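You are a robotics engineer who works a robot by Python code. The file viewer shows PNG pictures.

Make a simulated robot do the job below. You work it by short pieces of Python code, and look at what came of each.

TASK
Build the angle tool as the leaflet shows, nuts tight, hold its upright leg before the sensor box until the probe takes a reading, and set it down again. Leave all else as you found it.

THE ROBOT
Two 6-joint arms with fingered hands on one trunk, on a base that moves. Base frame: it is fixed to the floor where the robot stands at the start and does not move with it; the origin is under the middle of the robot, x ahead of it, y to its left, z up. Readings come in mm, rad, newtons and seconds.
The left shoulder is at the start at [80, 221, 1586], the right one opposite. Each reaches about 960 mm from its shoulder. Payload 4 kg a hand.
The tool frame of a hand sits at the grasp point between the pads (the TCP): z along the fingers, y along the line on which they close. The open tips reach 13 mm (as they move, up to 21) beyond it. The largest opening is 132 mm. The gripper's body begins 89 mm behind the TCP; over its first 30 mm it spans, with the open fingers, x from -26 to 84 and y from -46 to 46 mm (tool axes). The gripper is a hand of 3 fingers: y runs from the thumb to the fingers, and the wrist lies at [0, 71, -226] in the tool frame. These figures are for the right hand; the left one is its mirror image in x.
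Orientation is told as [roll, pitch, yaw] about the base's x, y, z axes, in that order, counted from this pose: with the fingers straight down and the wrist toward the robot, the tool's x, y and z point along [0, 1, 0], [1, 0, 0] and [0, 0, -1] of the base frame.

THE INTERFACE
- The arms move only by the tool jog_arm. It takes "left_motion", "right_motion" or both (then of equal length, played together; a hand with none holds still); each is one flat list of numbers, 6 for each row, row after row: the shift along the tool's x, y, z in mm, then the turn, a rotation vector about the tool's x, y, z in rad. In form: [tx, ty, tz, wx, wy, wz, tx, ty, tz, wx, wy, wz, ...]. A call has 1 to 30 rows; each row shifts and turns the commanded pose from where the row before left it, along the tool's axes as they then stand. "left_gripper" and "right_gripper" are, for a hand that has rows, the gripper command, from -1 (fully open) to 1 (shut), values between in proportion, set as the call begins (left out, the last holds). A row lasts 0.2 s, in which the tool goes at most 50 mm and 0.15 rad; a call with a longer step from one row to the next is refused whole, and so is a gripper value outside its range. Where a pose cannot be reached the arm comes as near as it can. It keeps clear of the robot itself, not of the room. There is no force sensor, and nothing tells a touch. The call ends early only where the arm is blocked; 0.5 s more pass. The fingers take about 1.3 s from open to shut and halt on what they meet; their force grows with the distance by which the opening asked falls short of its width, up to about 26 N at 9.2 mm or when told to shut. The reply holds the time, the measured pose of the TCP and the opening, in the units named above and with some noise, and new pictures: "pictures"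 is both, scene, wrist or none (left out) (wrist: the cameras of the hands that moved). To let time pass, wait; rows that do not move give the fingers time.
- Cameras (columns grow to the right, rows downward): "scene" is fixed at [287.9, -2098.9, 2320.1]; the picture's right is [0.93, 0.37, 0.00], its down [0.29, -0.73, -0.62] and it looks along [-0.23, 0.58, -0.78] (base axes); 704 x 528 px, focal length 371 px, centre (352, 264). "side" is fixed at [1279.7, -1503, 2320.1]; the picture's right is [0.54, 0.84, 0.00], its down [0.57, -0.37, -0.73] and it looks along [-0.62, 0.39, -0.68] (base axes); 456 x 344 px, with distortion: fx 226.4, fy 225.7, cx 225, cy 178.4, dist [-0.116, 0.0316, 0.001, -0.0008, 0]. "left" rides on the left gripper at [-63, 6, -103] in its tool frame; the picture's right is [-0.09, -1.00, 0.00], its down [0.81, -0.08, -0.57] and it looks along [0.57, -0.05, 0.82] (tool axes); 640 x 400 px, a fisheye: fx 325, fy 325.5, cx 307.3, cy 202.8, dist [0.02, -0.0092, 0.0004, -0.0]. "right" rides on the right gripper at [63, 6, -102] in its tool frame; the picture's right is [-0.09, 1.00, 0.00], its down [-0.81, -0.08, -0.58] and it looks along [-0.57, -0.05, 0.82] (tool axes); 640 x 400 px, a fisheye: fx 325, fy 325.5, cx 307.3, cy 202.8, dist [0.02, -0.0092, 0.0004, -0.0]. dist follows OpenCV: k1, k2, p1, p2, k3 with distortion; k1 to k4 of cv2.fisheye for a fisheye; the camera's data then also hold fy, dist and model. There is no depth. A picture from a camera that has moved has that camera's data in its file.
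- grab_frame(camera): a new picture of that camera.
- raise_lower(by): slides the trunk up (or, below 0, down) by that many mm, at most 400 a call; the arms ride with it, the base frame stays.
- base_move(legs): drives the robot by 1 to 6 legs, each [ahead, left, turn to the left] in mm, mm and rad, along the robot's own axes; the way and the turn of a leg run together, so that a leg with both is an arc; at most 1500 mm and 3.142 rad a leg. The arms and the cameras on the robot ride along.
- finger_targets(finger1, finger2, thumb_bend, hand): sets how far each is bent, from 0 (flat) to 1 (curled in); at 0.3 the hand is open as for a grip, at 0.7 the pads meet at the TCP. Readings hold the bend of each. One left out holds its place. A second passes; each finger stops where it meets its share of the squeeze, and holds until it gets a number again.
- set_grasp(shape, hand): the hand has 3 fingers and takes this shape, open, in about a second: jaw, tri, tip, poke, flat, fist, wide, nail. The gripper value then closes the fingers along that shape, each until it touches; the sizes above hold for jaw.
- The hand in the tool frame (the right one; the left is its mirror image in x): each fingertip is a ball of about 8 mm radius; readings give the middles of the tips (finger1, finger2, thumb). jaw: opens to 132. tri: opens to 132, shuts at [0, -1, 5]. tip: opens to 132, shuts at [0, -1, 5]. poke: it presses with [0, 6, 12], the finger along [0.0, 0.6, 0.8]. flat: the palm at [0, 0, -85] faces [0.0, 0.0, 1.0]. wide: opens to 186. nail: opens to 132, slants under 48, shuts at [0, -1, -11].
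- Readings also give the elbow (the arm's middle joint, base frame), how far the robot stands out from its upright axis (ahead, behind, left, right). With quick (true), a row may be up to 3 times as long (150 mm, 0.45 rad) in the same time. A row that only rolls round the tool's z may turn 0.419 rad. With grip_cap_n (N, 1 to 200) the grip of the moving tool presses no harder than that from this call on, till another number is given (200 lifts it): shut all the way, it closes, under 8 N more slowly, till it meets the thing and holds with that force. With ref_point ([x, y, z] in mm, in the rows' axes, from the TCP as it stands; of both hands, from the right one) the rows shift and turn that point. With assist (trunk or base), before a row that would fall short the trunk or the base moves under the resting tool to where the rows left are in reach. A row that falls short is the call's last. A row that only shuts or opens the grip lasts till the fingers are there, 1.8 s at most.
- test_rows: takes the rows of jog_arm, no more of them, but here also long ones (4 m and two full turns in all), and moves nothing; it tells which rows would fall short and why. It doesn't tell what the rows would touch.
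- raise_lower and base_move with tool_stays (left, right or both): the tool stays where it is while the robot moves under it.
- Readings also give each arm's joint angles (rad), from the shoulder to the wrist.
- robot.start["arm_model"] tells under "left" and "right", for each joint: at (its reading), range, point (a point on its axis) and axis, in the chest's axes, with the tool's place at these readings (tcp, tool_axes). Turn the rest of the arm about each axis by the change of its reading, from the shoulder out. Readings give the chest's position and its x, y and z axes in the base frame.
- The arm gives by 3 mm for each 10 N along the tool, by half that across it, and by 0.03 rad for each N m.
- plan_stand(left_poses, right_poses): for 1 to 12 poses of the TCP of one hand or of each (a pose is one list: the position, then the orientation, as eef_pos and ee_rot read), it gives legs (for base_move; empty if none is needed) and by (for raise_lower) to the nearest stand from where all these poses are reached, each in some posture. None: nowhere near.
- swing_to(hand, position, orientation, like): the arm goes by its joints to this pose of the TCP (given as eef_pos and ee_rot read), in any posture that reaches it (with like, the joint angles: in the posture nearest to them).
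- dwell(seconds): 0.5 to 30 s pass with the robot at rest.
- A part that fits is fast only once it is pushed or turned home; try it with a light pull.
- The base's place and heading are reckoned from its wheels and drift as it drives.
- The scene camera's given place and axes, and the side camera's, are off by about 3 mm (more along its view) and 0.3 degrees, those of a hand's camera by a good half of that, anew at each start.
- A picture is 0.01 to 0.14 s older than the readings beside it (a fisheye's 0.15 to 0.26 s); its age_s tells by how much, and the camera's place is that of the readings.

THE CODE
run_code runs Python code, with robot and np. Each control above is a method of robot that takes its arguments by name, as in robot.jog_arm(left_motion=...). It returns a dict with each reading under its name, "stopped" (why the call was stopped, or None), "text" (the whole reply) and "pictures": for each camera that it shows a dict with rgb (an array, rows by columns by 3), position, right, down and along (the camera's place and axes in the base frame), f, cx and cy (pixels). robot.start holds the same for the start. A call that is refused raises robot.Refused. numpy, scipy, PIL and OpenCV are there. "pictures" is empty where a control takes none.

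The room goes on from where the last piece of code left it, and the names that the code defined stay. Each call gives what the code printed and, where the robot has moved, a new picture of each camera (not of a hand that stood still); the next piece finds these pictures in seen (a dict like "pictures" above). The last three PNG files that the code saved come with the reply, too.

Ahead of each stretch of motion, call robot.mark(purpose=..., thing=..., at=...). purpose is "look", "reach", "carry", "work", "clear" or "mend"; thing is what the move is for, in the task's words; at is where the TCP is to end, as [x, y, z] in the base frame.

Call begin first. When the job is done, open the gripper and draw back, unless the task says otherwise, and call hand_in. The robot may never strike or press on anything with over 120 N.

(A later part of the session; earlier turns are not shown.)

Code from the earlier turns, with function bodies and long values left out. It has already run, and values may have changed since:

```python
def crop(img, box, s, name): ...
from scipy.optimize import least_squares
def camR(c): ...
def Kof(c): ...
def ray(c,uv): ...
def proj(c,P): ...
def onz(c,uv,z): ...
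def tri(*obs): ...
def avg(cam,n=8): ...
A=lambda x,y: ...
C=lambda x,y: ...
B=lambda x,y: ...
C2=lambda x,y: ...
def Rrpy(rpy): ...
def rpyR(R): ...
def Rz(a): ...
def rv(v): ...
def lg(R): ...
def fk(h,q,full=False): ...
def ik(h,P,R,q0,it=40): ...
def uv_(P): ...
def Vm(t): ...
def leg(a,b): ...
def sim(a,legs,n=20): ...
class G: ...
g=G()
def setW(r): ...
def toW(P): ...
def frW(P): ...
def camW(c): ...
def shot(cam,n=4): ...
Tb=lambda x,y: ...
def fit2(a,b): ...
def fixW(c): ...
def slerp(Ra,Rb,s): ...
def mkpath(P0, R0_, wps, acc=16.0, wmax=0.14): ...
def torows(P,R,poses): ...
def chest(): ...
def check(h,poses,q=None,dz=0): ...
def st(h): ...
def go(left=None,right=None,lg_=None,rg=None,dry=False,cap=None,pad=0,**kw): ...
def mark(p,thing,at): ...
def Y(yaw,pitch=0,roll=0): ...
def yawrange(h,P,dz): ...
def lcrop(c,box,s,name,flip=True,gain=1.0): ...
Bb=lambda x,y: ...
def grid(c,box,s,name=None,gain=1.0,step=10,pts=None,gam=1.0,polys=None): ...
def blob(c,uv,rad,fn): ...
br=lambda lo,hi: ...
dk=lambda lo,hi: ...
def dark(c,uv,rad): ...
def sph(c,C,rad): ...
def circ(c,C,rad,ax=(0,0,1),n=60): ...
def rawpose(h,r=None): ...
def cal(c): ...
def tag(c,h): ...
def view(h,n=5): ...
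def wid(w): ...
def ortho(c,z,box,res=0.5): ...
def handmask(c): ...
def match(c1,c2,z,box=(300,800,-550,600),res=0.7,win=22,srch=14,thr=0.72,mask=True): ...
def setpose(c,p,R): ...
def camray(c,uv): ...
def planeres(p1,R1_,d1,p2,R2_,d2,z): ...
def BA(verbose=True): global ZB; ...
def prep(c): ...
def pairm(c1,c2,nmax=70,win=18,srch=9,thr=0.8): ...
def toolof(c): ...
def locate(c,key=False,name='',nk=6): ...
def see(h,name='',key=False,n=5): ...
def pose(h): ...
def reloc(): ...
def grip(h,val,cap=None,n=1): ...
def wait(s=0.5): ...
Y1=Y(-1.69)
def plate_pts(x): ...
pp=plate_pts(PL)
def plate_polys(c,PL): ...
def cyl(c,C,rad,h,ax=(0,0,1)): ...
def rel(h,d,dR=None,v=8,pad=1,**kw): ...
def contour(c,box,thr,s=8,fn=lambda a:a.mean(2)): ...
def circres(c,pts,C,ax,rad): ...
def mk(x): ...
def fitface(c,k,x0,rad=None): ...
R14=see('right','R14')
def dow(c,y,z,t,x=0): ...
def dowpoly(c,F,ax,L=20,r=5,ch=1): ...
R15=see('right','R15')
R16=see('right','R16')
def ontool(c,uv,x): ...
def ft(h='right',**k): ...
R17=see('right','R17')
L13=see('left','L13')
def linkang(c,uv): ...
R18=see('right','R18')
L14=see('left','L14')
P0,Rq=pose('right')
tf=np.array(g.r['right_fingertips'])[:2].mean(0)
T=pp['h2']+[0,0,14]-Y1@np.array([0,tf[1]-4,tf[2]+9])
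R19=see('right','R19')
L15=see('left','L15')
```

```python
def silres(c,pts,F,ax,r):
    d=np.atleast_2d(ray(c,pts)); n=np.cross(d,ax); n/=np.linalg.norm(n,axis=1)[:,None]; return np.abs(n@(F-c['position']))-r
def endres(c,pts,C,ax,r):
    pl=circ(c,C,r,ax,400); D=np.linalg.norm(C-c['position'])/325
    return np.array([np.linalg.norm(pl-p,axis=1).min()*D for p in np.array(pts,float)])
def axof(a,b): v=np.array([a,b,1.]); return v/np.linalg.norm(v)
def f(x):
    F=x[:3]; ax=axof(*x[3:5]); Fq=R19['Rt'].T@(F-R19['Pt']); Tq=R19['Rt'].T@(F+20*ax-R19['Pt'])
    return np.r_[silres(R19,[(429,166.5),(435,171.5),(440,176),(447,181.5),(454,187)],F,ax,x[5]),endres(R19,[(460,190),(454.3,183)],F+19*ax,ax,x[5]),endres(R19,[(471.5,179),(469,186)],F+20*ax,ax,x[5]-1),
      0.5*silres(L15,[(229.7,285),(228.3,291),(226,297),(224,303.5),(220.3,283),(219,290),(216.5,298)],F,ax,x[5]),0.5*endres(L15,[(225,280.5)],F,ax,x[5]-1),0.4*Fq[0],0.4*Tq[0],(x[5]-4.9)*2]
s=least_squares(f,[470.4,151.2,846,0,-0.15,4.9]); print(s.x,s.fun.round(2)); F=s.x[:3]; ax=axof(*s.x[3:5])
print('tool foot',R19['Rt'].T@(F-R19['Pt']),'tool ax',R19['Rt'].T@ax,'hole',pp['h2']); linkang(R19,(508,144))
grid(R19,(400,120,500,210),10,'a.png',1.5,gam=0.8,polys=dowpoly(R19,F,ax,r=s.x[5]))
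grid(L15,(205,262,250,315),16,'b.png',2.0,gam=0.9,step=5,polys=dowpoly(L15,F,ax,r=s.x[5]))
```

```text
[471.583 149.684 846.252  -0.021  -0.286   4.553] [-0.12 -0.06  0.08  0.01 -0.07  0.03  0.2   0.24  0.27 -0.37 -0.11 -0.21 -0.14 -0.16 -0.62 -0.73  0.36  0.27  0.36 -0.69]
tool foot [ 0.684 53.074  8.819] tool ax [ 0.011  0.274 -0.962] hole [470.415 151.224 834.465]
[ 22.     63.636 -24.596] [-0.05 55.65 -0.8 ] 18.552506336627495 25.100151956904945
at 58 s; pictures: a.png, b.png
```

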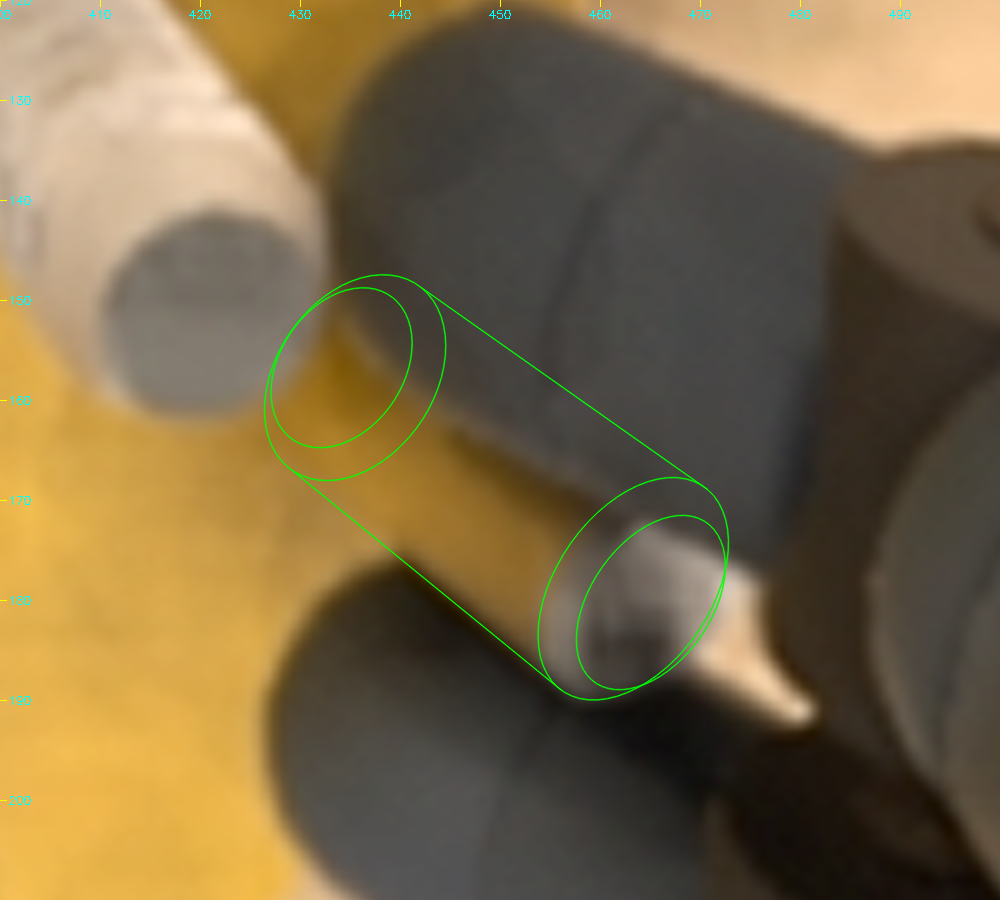

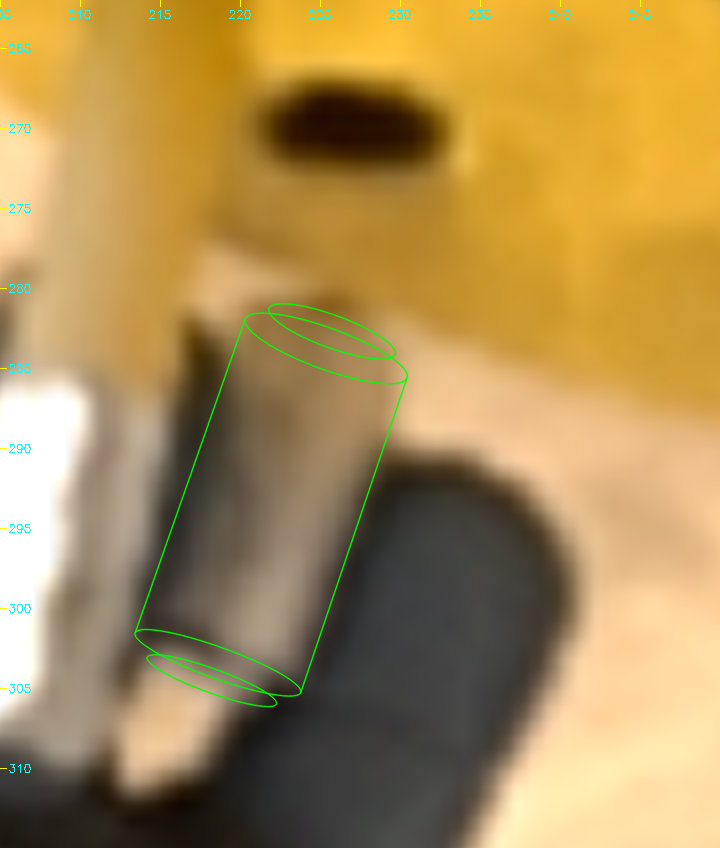

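```python
for i,v in enumerate((0.30,0.29,0.28)):
    ft(finger1=v,finger2=v,thumb_bend=v)
    tf=np.array(g.r['right_fingertips'])[:2].mean(0)
    if tf[1]>68: break
R20=see('right','R20'); L16=see('left','L16')
grid(R20,(430,100,550,220),9,'a.png',1.3,gam=0.8,polys=[(circ(R20,pp['h2'],5.4),(255,0,0))])
grid(L16,(185,255,255,325),14,'b.png',2.0,gam=0.9,step=5,polys=[(circ(L16,pp['h2'],5.4),(255,0,0))])
```

```text
59.1 [[11.6, 52.1, 1.6], [-12.0, 52.2, 1.0], [-0.5, -53.4, 6.3]] [0.44, 0.43, 0.39] None
60.1 [[12.1, 52.7, 2.0], [-11.6, 54.2, 2.7], [0.1, -59.1, 5.8]] [0.43, 0.43, 0.36] None
61.1 [[12.3, 53.5, 2.1], [-12.1, 54.1, 5.1], [0.2, -63.7, 6.8]] [0.43, 0.42, 0.34] None
loc R20 349 rms 0.30 Pt [476.73 203.27 855.24] d [ 0.89 -0.69 -0.58] rpy [ 0.     0.002 -1.683]
loc L16 373 rms 0.22 Pt [411.77 306.74 889.75] d [-0.92  0.94  0.58] rpy [ 0.196 -0.002 -2.452]
at 61 s; pictures: scene, right, side, a.png, b.png
```

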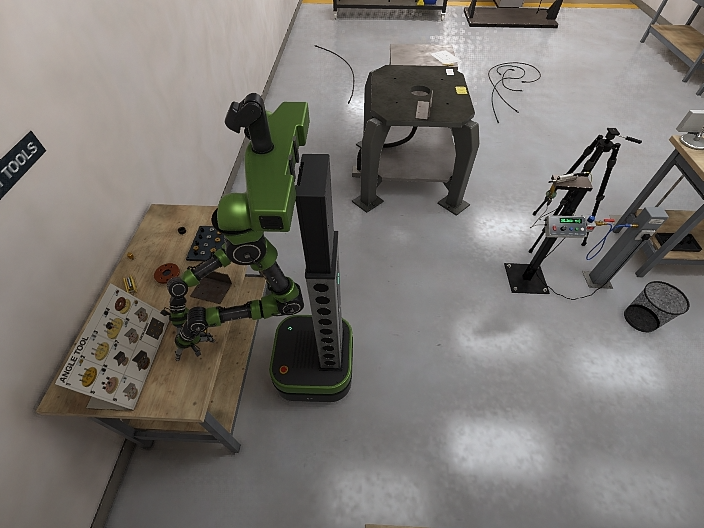

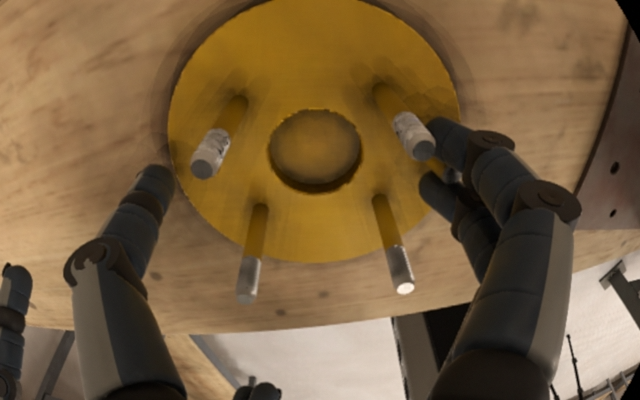

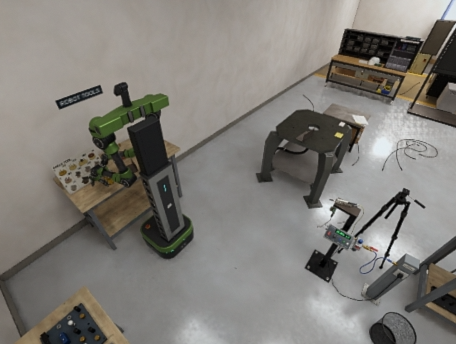

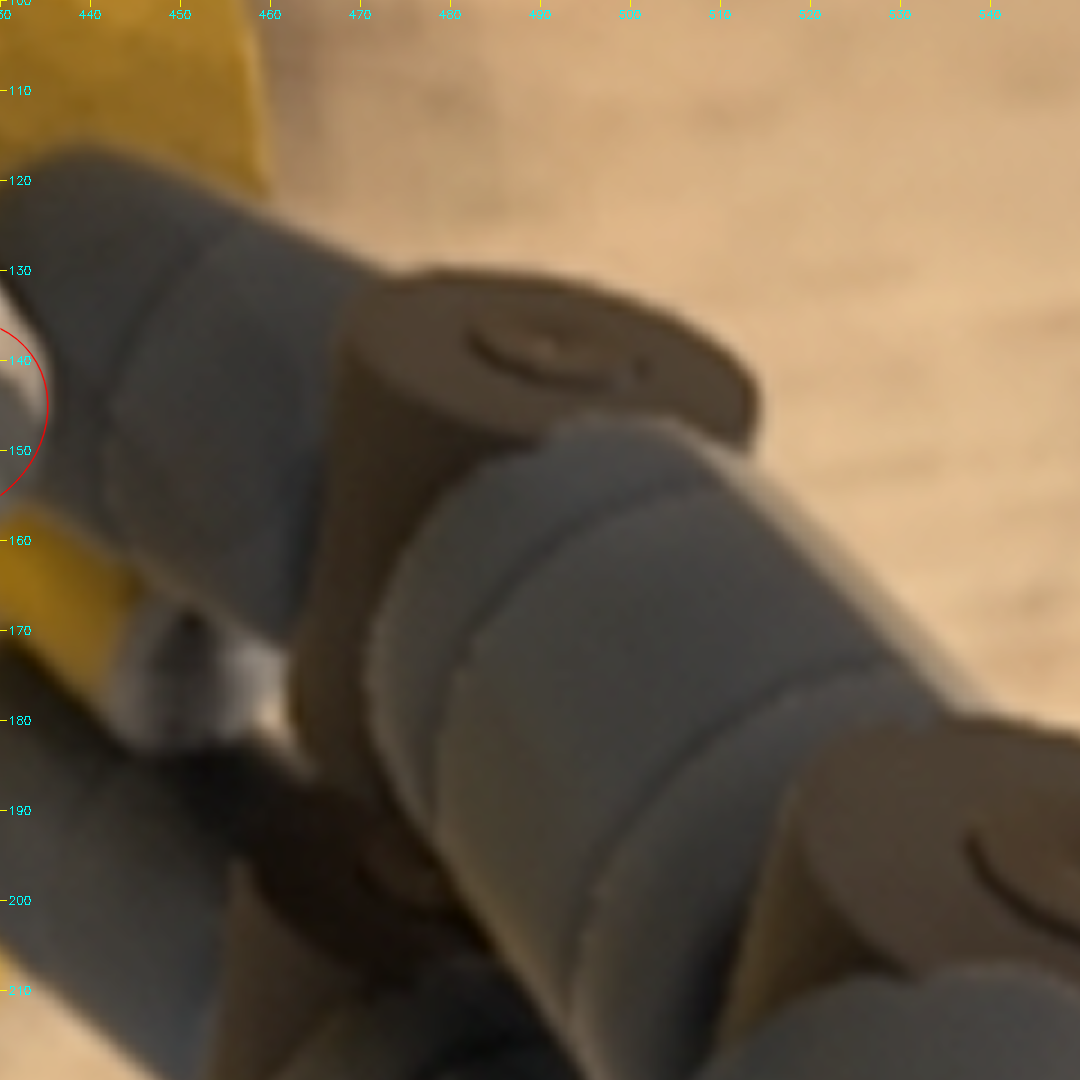

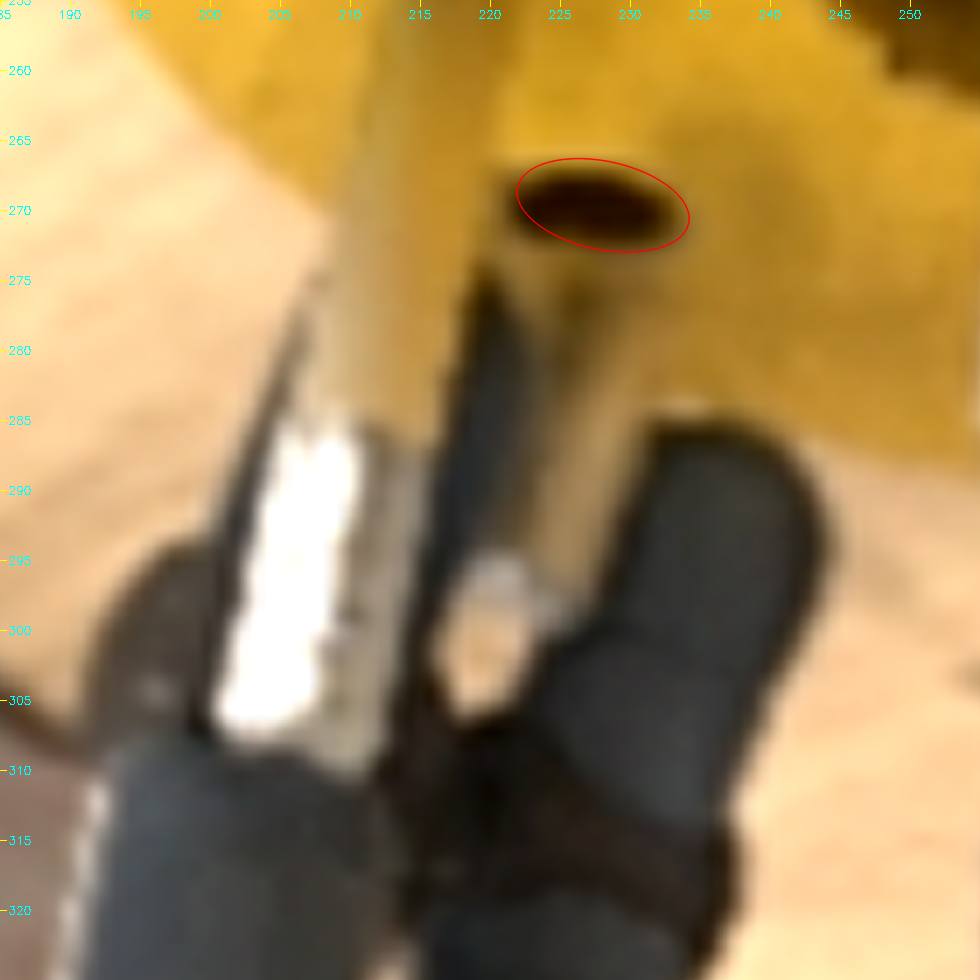

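```python
linkang(R20,(490.5,139))
ft(finger1=0.37,finger2=0.37)
R21=see('right','R21'); L17=see('left','L17')
grid(R21,(400,100,520,220),9,'a.png',1.5,gam=0.8,polys=[(circ(R21,pp['h2'],5.4),(255,0,0))])
grid(L17,(195,255,255,315),16,'b.png',2.0,gam=0.9,step=5,polys=[(circ(L17,pp['h2'],5.4),(255,0,0))])
```

```text
[ 22.     59.316 -20.869] [ 0.1 53.8  3.6] 12.704464676414498 25.082619214168595
62.4 [[13.0, 59.0, 3.7], [-12.0, 58.8, 6.7], [0.7, -69.4, 4.6]] [0.39, 0.39, 0.32] None
loc R21 349 rms 0.32 Pt [476.75 203.29 855.25] d [ 0.88 -0.76 -0.57] rpy [ 0.     0.002 -1.683]
loc L17 366 rms 0.20 Pt [411.76 306.73 889.73] d [-0.94  0.93  0.45] rpy [ 0.196 -0.002 -2.452]
at 62 s; pictures: scene, right, side, a.png, b.png
```

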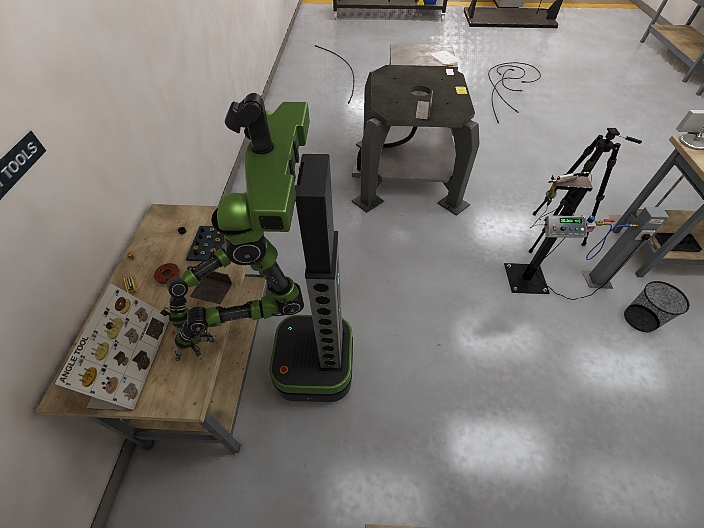

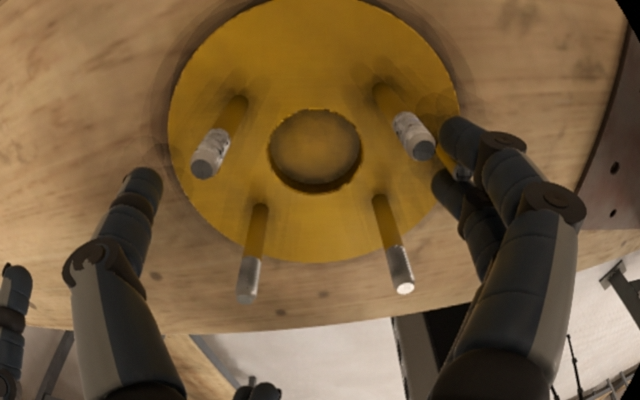

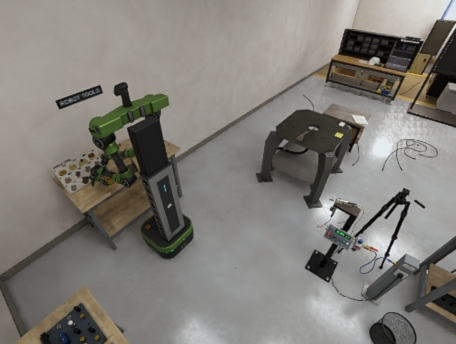

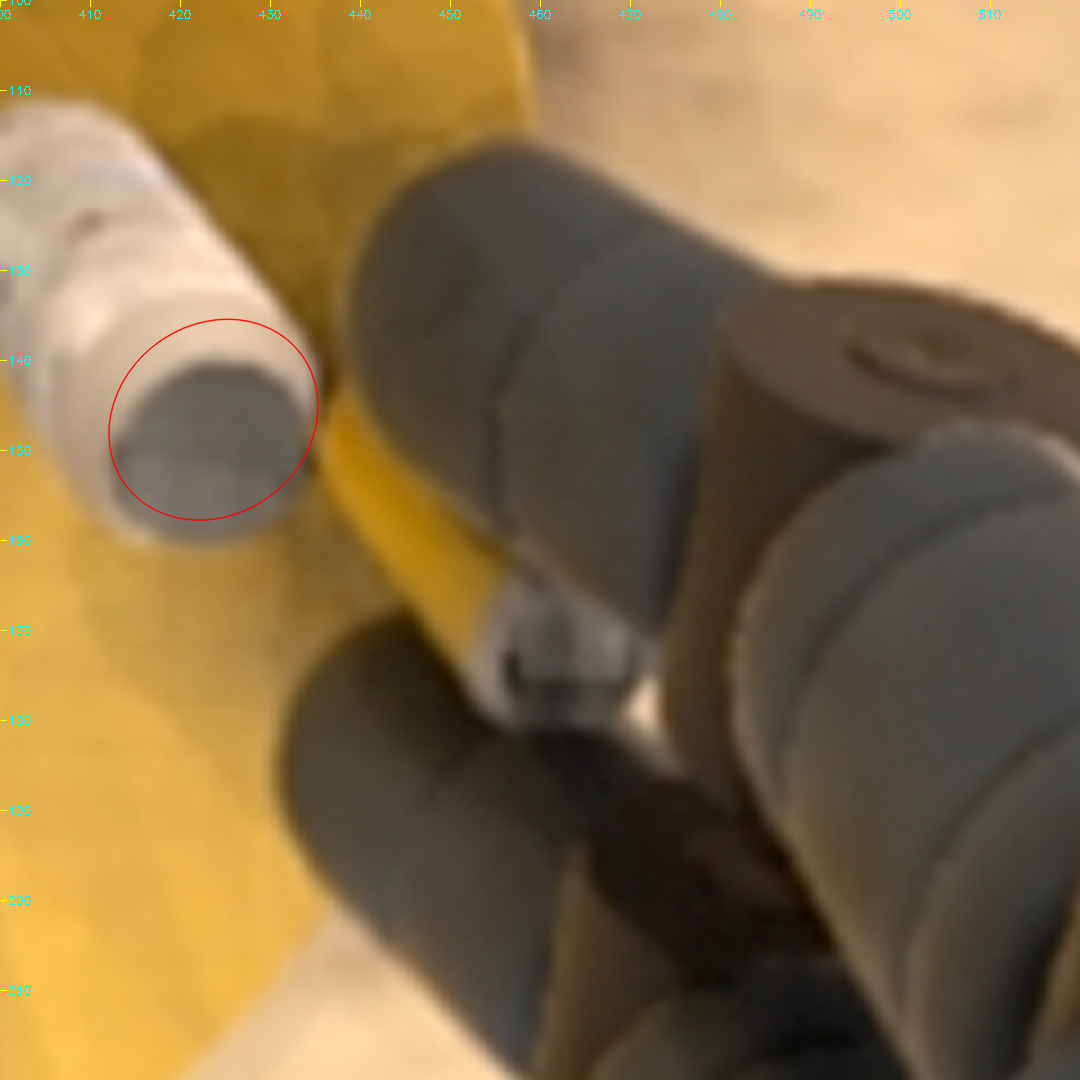

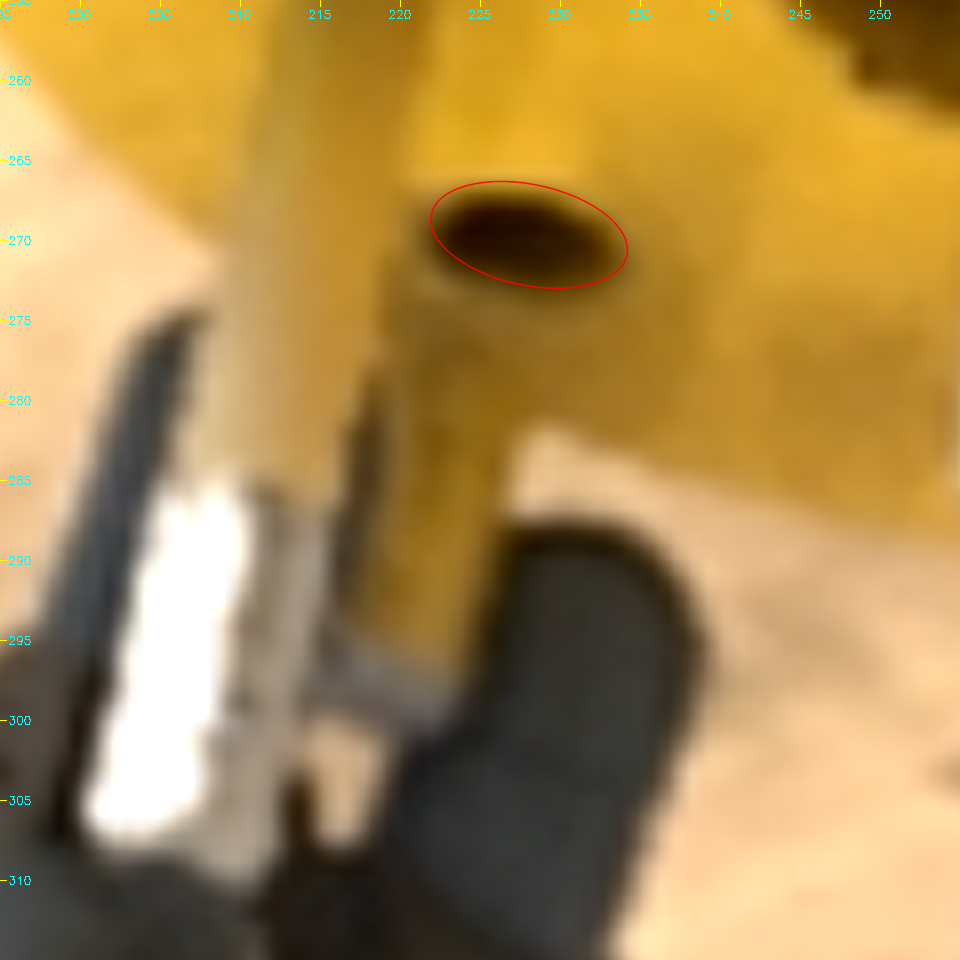

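```python
def fitdow(c,sil,topc,top,cl,sill,x0,foot=(),footl=()):
    def f(x):
        F=x[:3]; ax=axof(*x[3:5]); Fq=c['Rt'].T@(F-c['Pt']); Tq=c['Rt'].T@(F+20*ax-c['Pt'])
        o=[silres(c,sil,F,ax,x[5]),endres(c,topc,F+19*ax,ax,x[5]),0.5*silres(cl,sill,F,ax,x[5]),[0.3*Fq[0],0.5*Tq[0],(x[5]-4.7)*3]]
        if len(top): o.append(endres(c,top,F+20*ax,ax,x[5]-0.8))
        if len(foot): o.append(endres(c,foot,F+ax,ax,x[5]))
        if len(footl): o.append(0.5*endres(cl,footl,F,ax,x[5]-0.8))
        return np.concatenate(o)
    s=least_squares(f,x0); F=s.x[:3]; ax=axof(*s.x[3:5]); print(s.x,s.fun.round(2)); print('tool foot',c['Rt'].T@(F-c['Pt']),'tool ax',c['Rt'].T@ax); return F,ax,s.x[5]
F,ax,rr=fitdow(R21,[(436.5,155),(441,162.5),(445.3,167.5),(451,174.5)],[(455,179.5),(460,181),(466,180.5)],[(471.5,174)],L17,[(227.3,282),(226.3,287),(224.8,293),(223.7,298),(219.3,283),(217.5,291)],[470,146,840,0,-0.05,4.7],foot=[(435,149)])
linkang(R21,(503.5,139.5))
grid(R21,(410,120,490,200),11,'a.png',1.5,gam=0.8,polys=dowpoly(R21,F,ax,r=rr))
grid(L17,(205,262,245,310),18,'b.png',2.0,gam=0.9,step=5,polys=dowpoly(L17,F,ax,r=rr))
grid(R18,(345,120,390,165),20,'c.png',1.3,gam=0.9,step=5,polys=[circ(R18,pp['h2'],5.4),circ(R18,pp['h2']-[0,0,10],5.2)])
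```

```text
[471.672 144.139 840.401  -0.041  -0.048   4.501] [-0.18  0.23  0.05 -0.1   0.14  0.19  0.26 -0.41 -0.31 -0.31 -0.26 -0.85 -0.98  0.46  0.42 -0.6   0.12  0.03]
tool foot [ 1.542 59.379 14.726] tool ax [-0.035  0.05  -0.998]
[ 22.     63.822 -21.453] [ 0.5 58.9  5.2] 10.4619246217013 27.10365612851569
at 62 s; pictures: a.png, b.png, c.png
```

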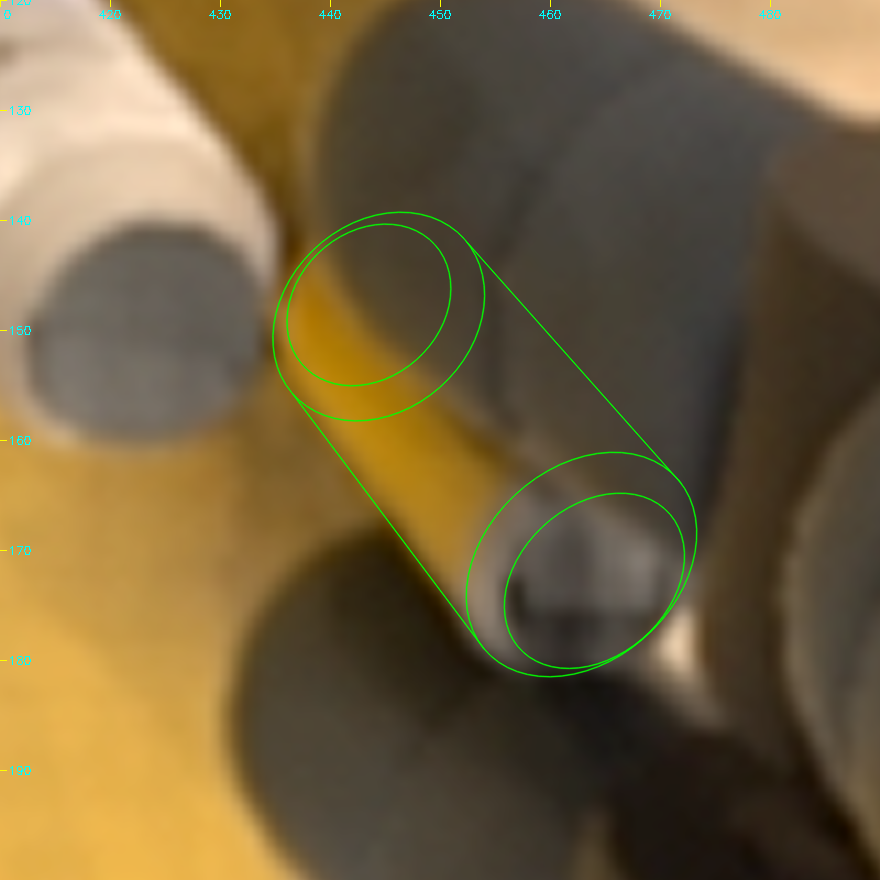

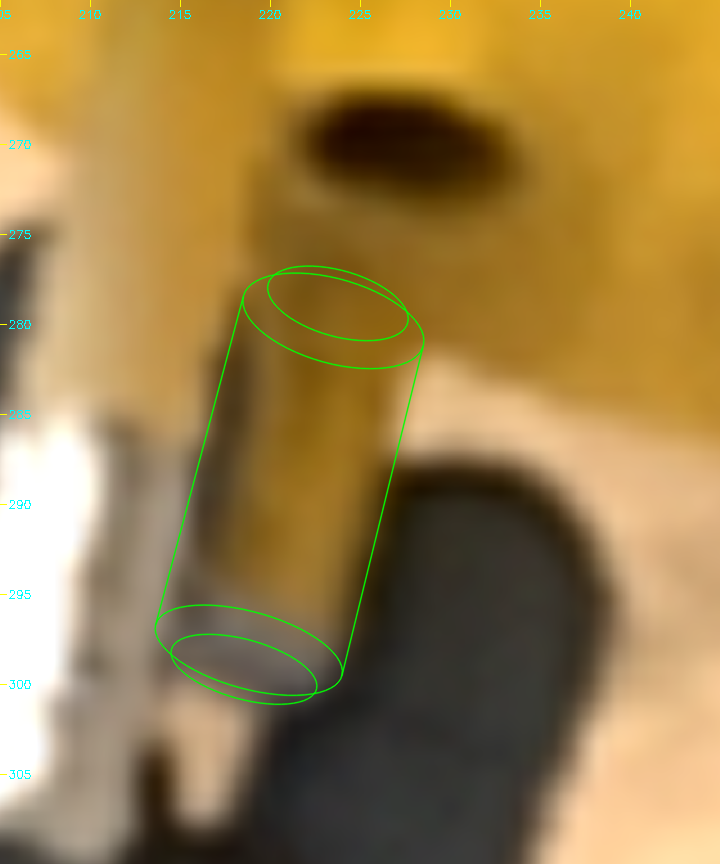

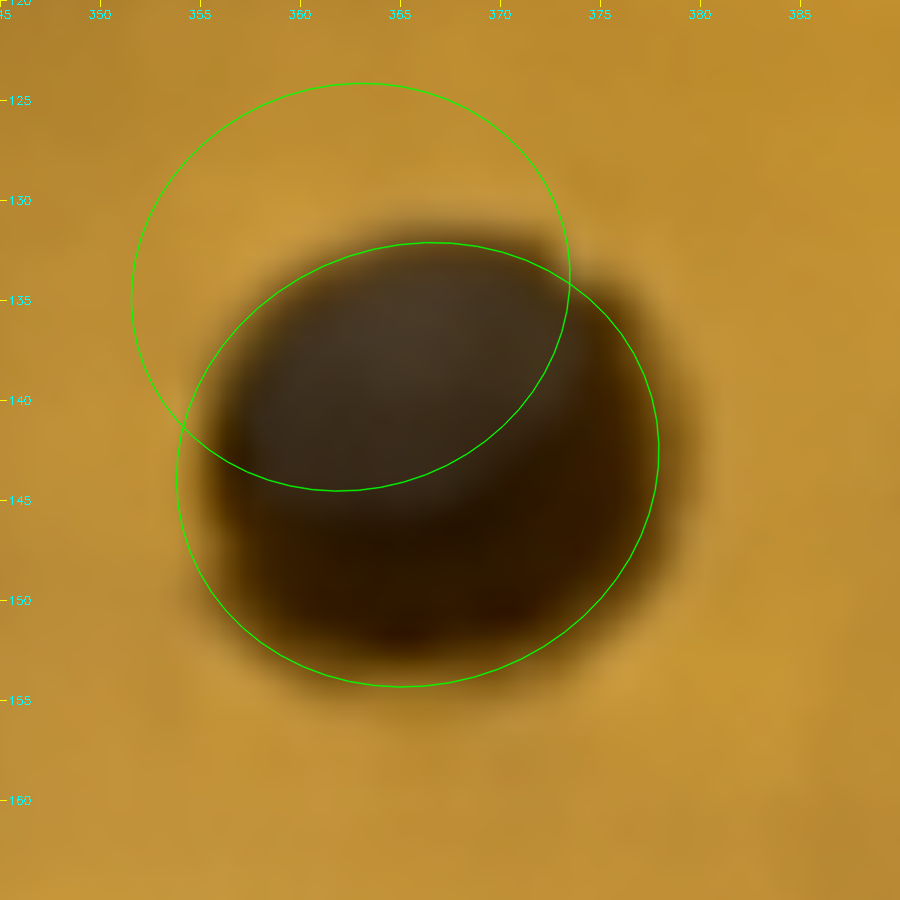

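```python
H2=onz(R18,(366.9,142.7),pp['h2'][2]); print(H2)
P0,Rq=pose('right'); ft_=Rq.T@(F-P0); ft_[0]=1.0
Rn=Rq@rv([-0.045,0,0]); print(Rn@(Rq.T@ax), Rn@[0,-128,0])
if abs((Rn@(Rq.T@ax))[1])>0.05: Rn=Rq@rv([0.045,0,0]); print(Rn@(Rq.T@ax), Rn@[0,-128,0])
T=H2+[0,0,2.0]-Rn@ft_; print(T-P0)
go(right=[(T,Rn,4)],pad=2); print(g.r['right_fingertips'])
R22=see('right','R22'); L18=see('left','L18')
Fp=R22['Pt']+R22['Rt']@ft_; axp=R22['Rt']@(Rq.T@ax); print(Fp,axp,H2)
grid(R22,(410,120,490,200),11,'a.png',1.5,gam=0.8,polys=dowpoly(R22,Fp,axp,r=4.6)+[(circ(R22,H2,5.3),(255,0,0))])
grid(L18,(208,258,248,303),20,'b.png',2.0,gam=0.9,step=5,polys=dowpoly(L18,Fp,axp,r=4.6)+[(circ(L18,H2,5.3),(255,0,0))])
```

```text
[470.663 150.749 834.465]
[-0.036 -0.003  0.999] [ 14.257 127.085  -5.495]
[-0.401  7.154 -6.621]
right t 64.1 P [475.8 211.  850.1] rpy [ 0.003 -0.046 -1.681] w 126.0 stopped None {"right joints allow a turn about the tool's z of": [0.524, -0.873]}
[[11.6, 63.1, 3.8], [-12.5, 61.7, 5.4], [0.0, -78.2, 3.2]]
loc R22 300 rms 0.33 Pt [476.49 210.02 850.01] d [ 0.72 -1.83 -1.12] rpy [ 0.004 -0.045 -1.682]
loc L18 366 rms 0.23 Pt [411.75 306.68 889.77] d [-0.95  0.88  0.59] rpy [ 0.196 -0.002 -2.452]
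[470.85  150.298 837.958] [-0.039 -0.001  0.999] [470.663 150.749 834.465]
at 64 s; pictures: scene, right, side, a.png, b.png
```

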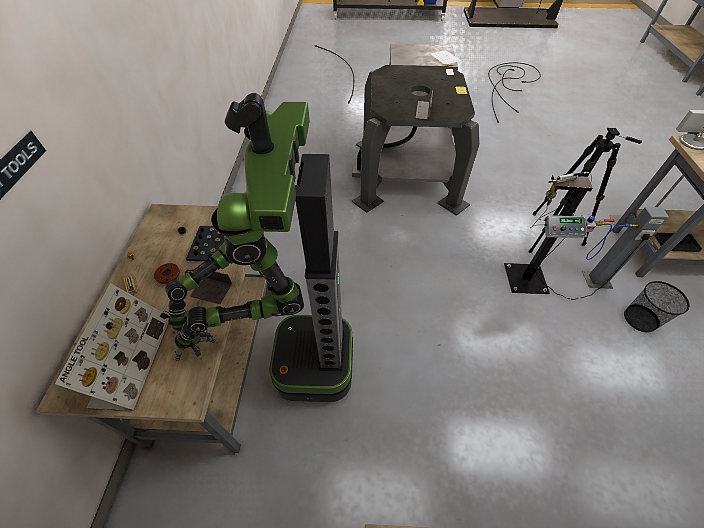

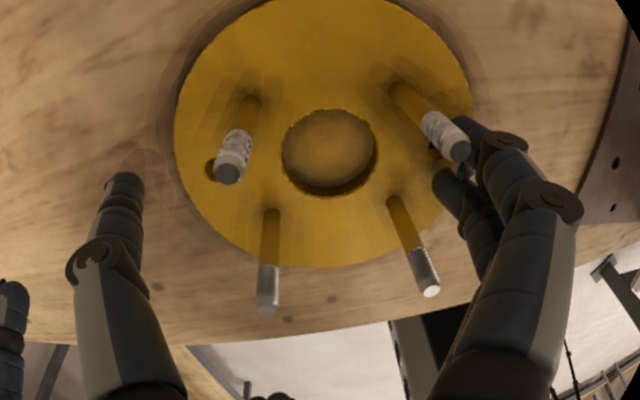

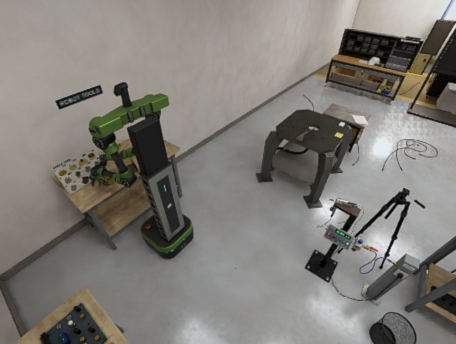

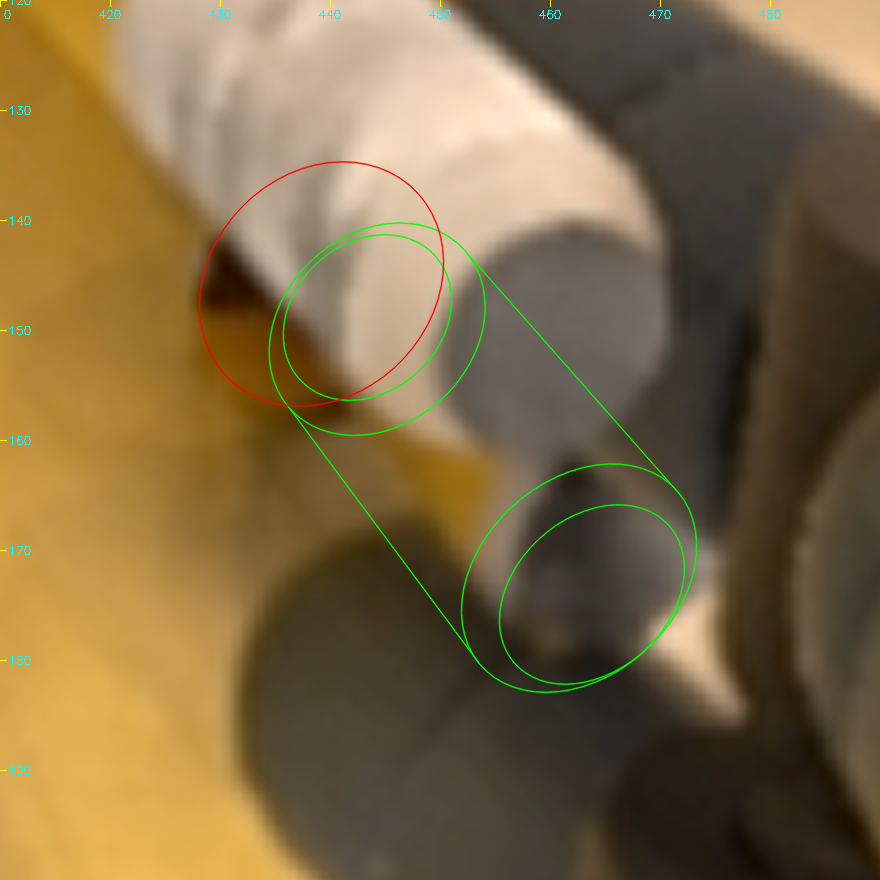

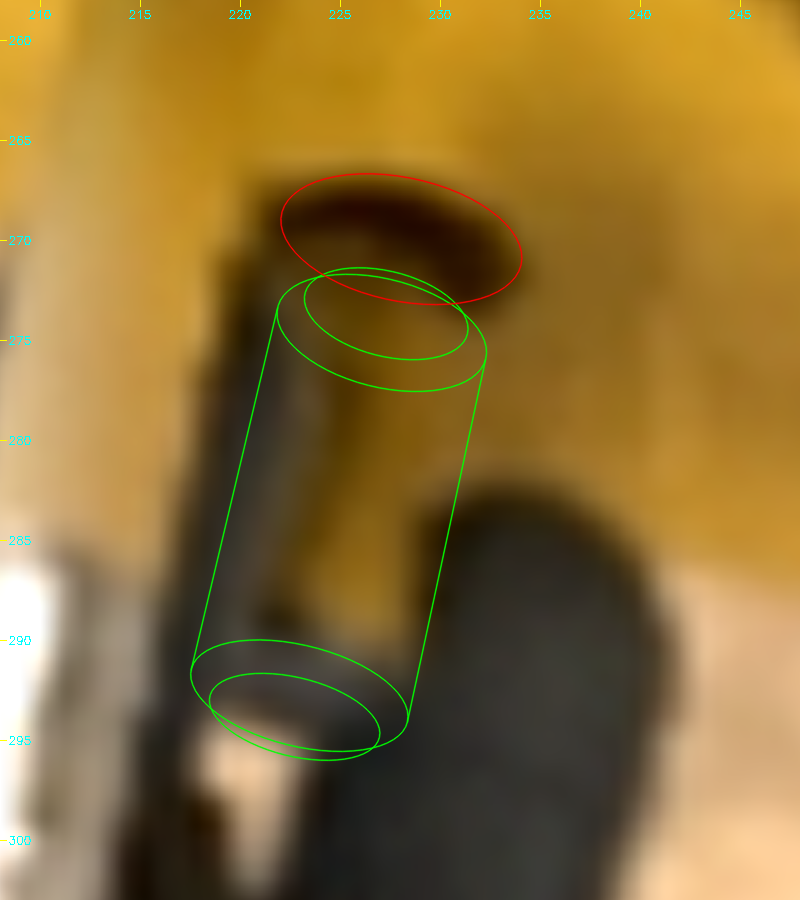

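```python
wait(); print(g.r['right_fingertips'])
R23=see('right','R23',n=10); L19=see('left','L19',n=12)
grid(R23,(420,130,490,195),15,'a.png',2.2,gam=0.9,step=5)
grid(L19,(210,260,245,303),24,'b.png',3.0,gam=1.0,step=5)
```

```text
[[11.7, 62.9, 2.5], [-12.5, 61.2, 5.1], [0.0, -78.2, 3.2]]
loc R23 297 rms 0.32 Pt [476.56 210.07 849.99] d [ 0.8  -1.71 -1.23] rpy [ 0.004 -0.044 -1.682]
loc L19 362 rms 0.22 Pt [411.76 306.72 889.73] d [-0.93  0.92  0.45] rpy [ 0.196 -0.002 -2.452]
at 65 s; pictures: scene, side, a.png, b.png
```

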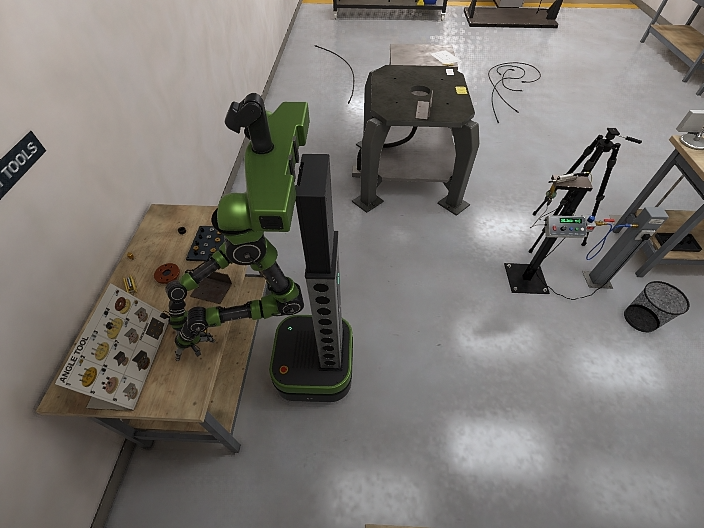

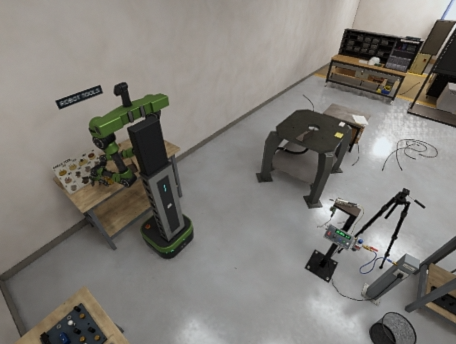

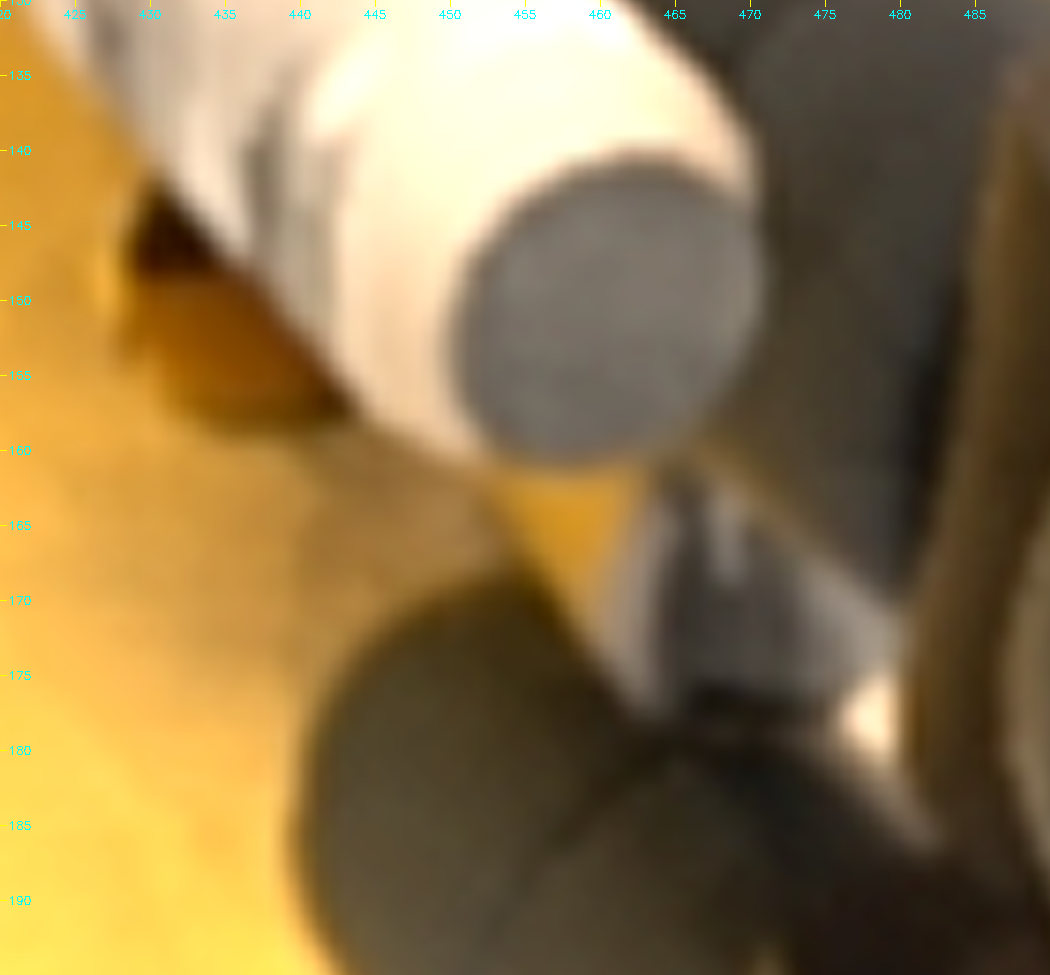

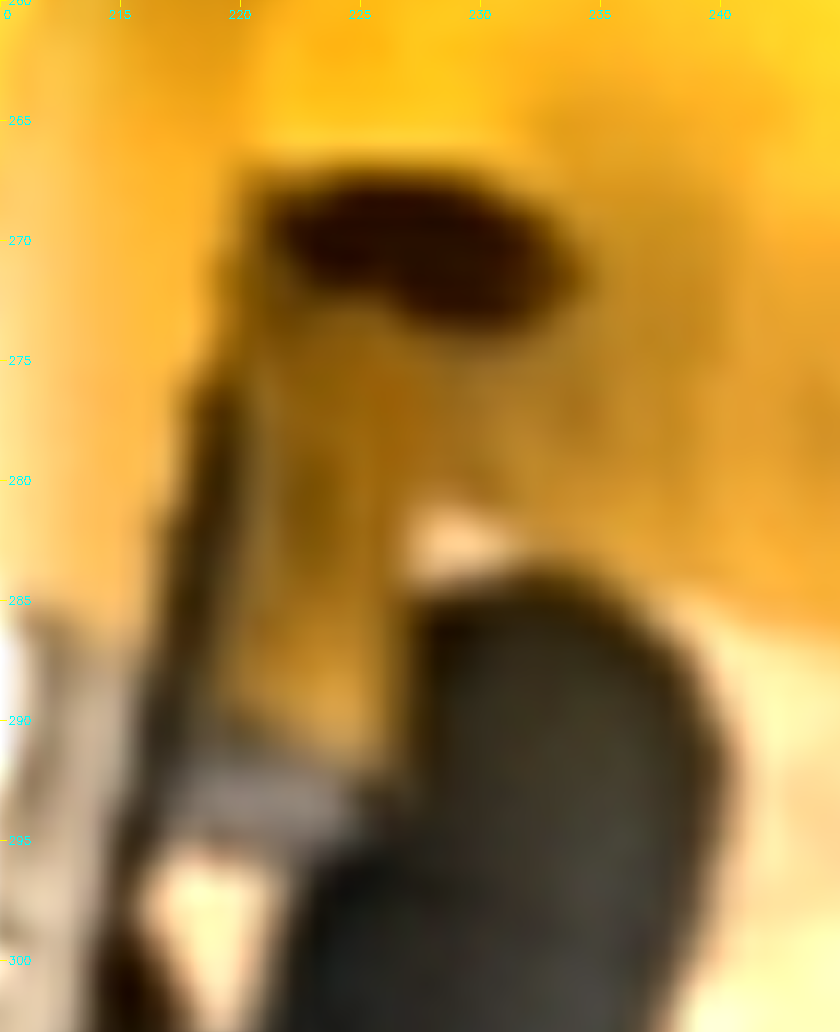

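```python
F,ax,rr=fitdow(R23,[(453,162.5),(456,168),(459.5,174)],[(463,178.3),(466,179.5),(462.5,163),(460,169)],[(476,176.5),(479.7,172)],L19,[(226.8,283),(226.8,287),(226.4,291)],[470,146,837,0,0.1,4.7],footl=[(224,272.3)])
grid(R23,(420,130,490,195),13,'a.png',2.0,gam=0.9,step=5,polys=dowpoly(R23,F,ax,r=rr)+[(circ(R23,H2,5.3),(255,0,0))])
grid(L19,(210,260,245,303),20,'b.png',3.0,gam=1.0,step=5,polys=dowpoly(L19,F,ax,r=rr)+[(circ(L19,H2,5.3),(255,0,0))])
grid(R23,(400,90,600,260),6,'c.png',1.6,gam=0.8,polys=[sph(R23,R23['Pt']+R23['Rt']@t,7.5) for t in R23['tips'][:2]])
```

```text
[469.744 143.608 836.452   0.009   0.133   4.673] [-0.06  0.02  0.01  0.05  0.04  0.03  0.23 -0.03  0.13  0.12  0.17  0.26 -0.08  0.16  0.06  0.12]
tool foot [ 0.572 66.136 16.496] tool ax [-0.002 -0.088 -0.996]
at 65 s; pictures: a.png, b.png, c.png
```

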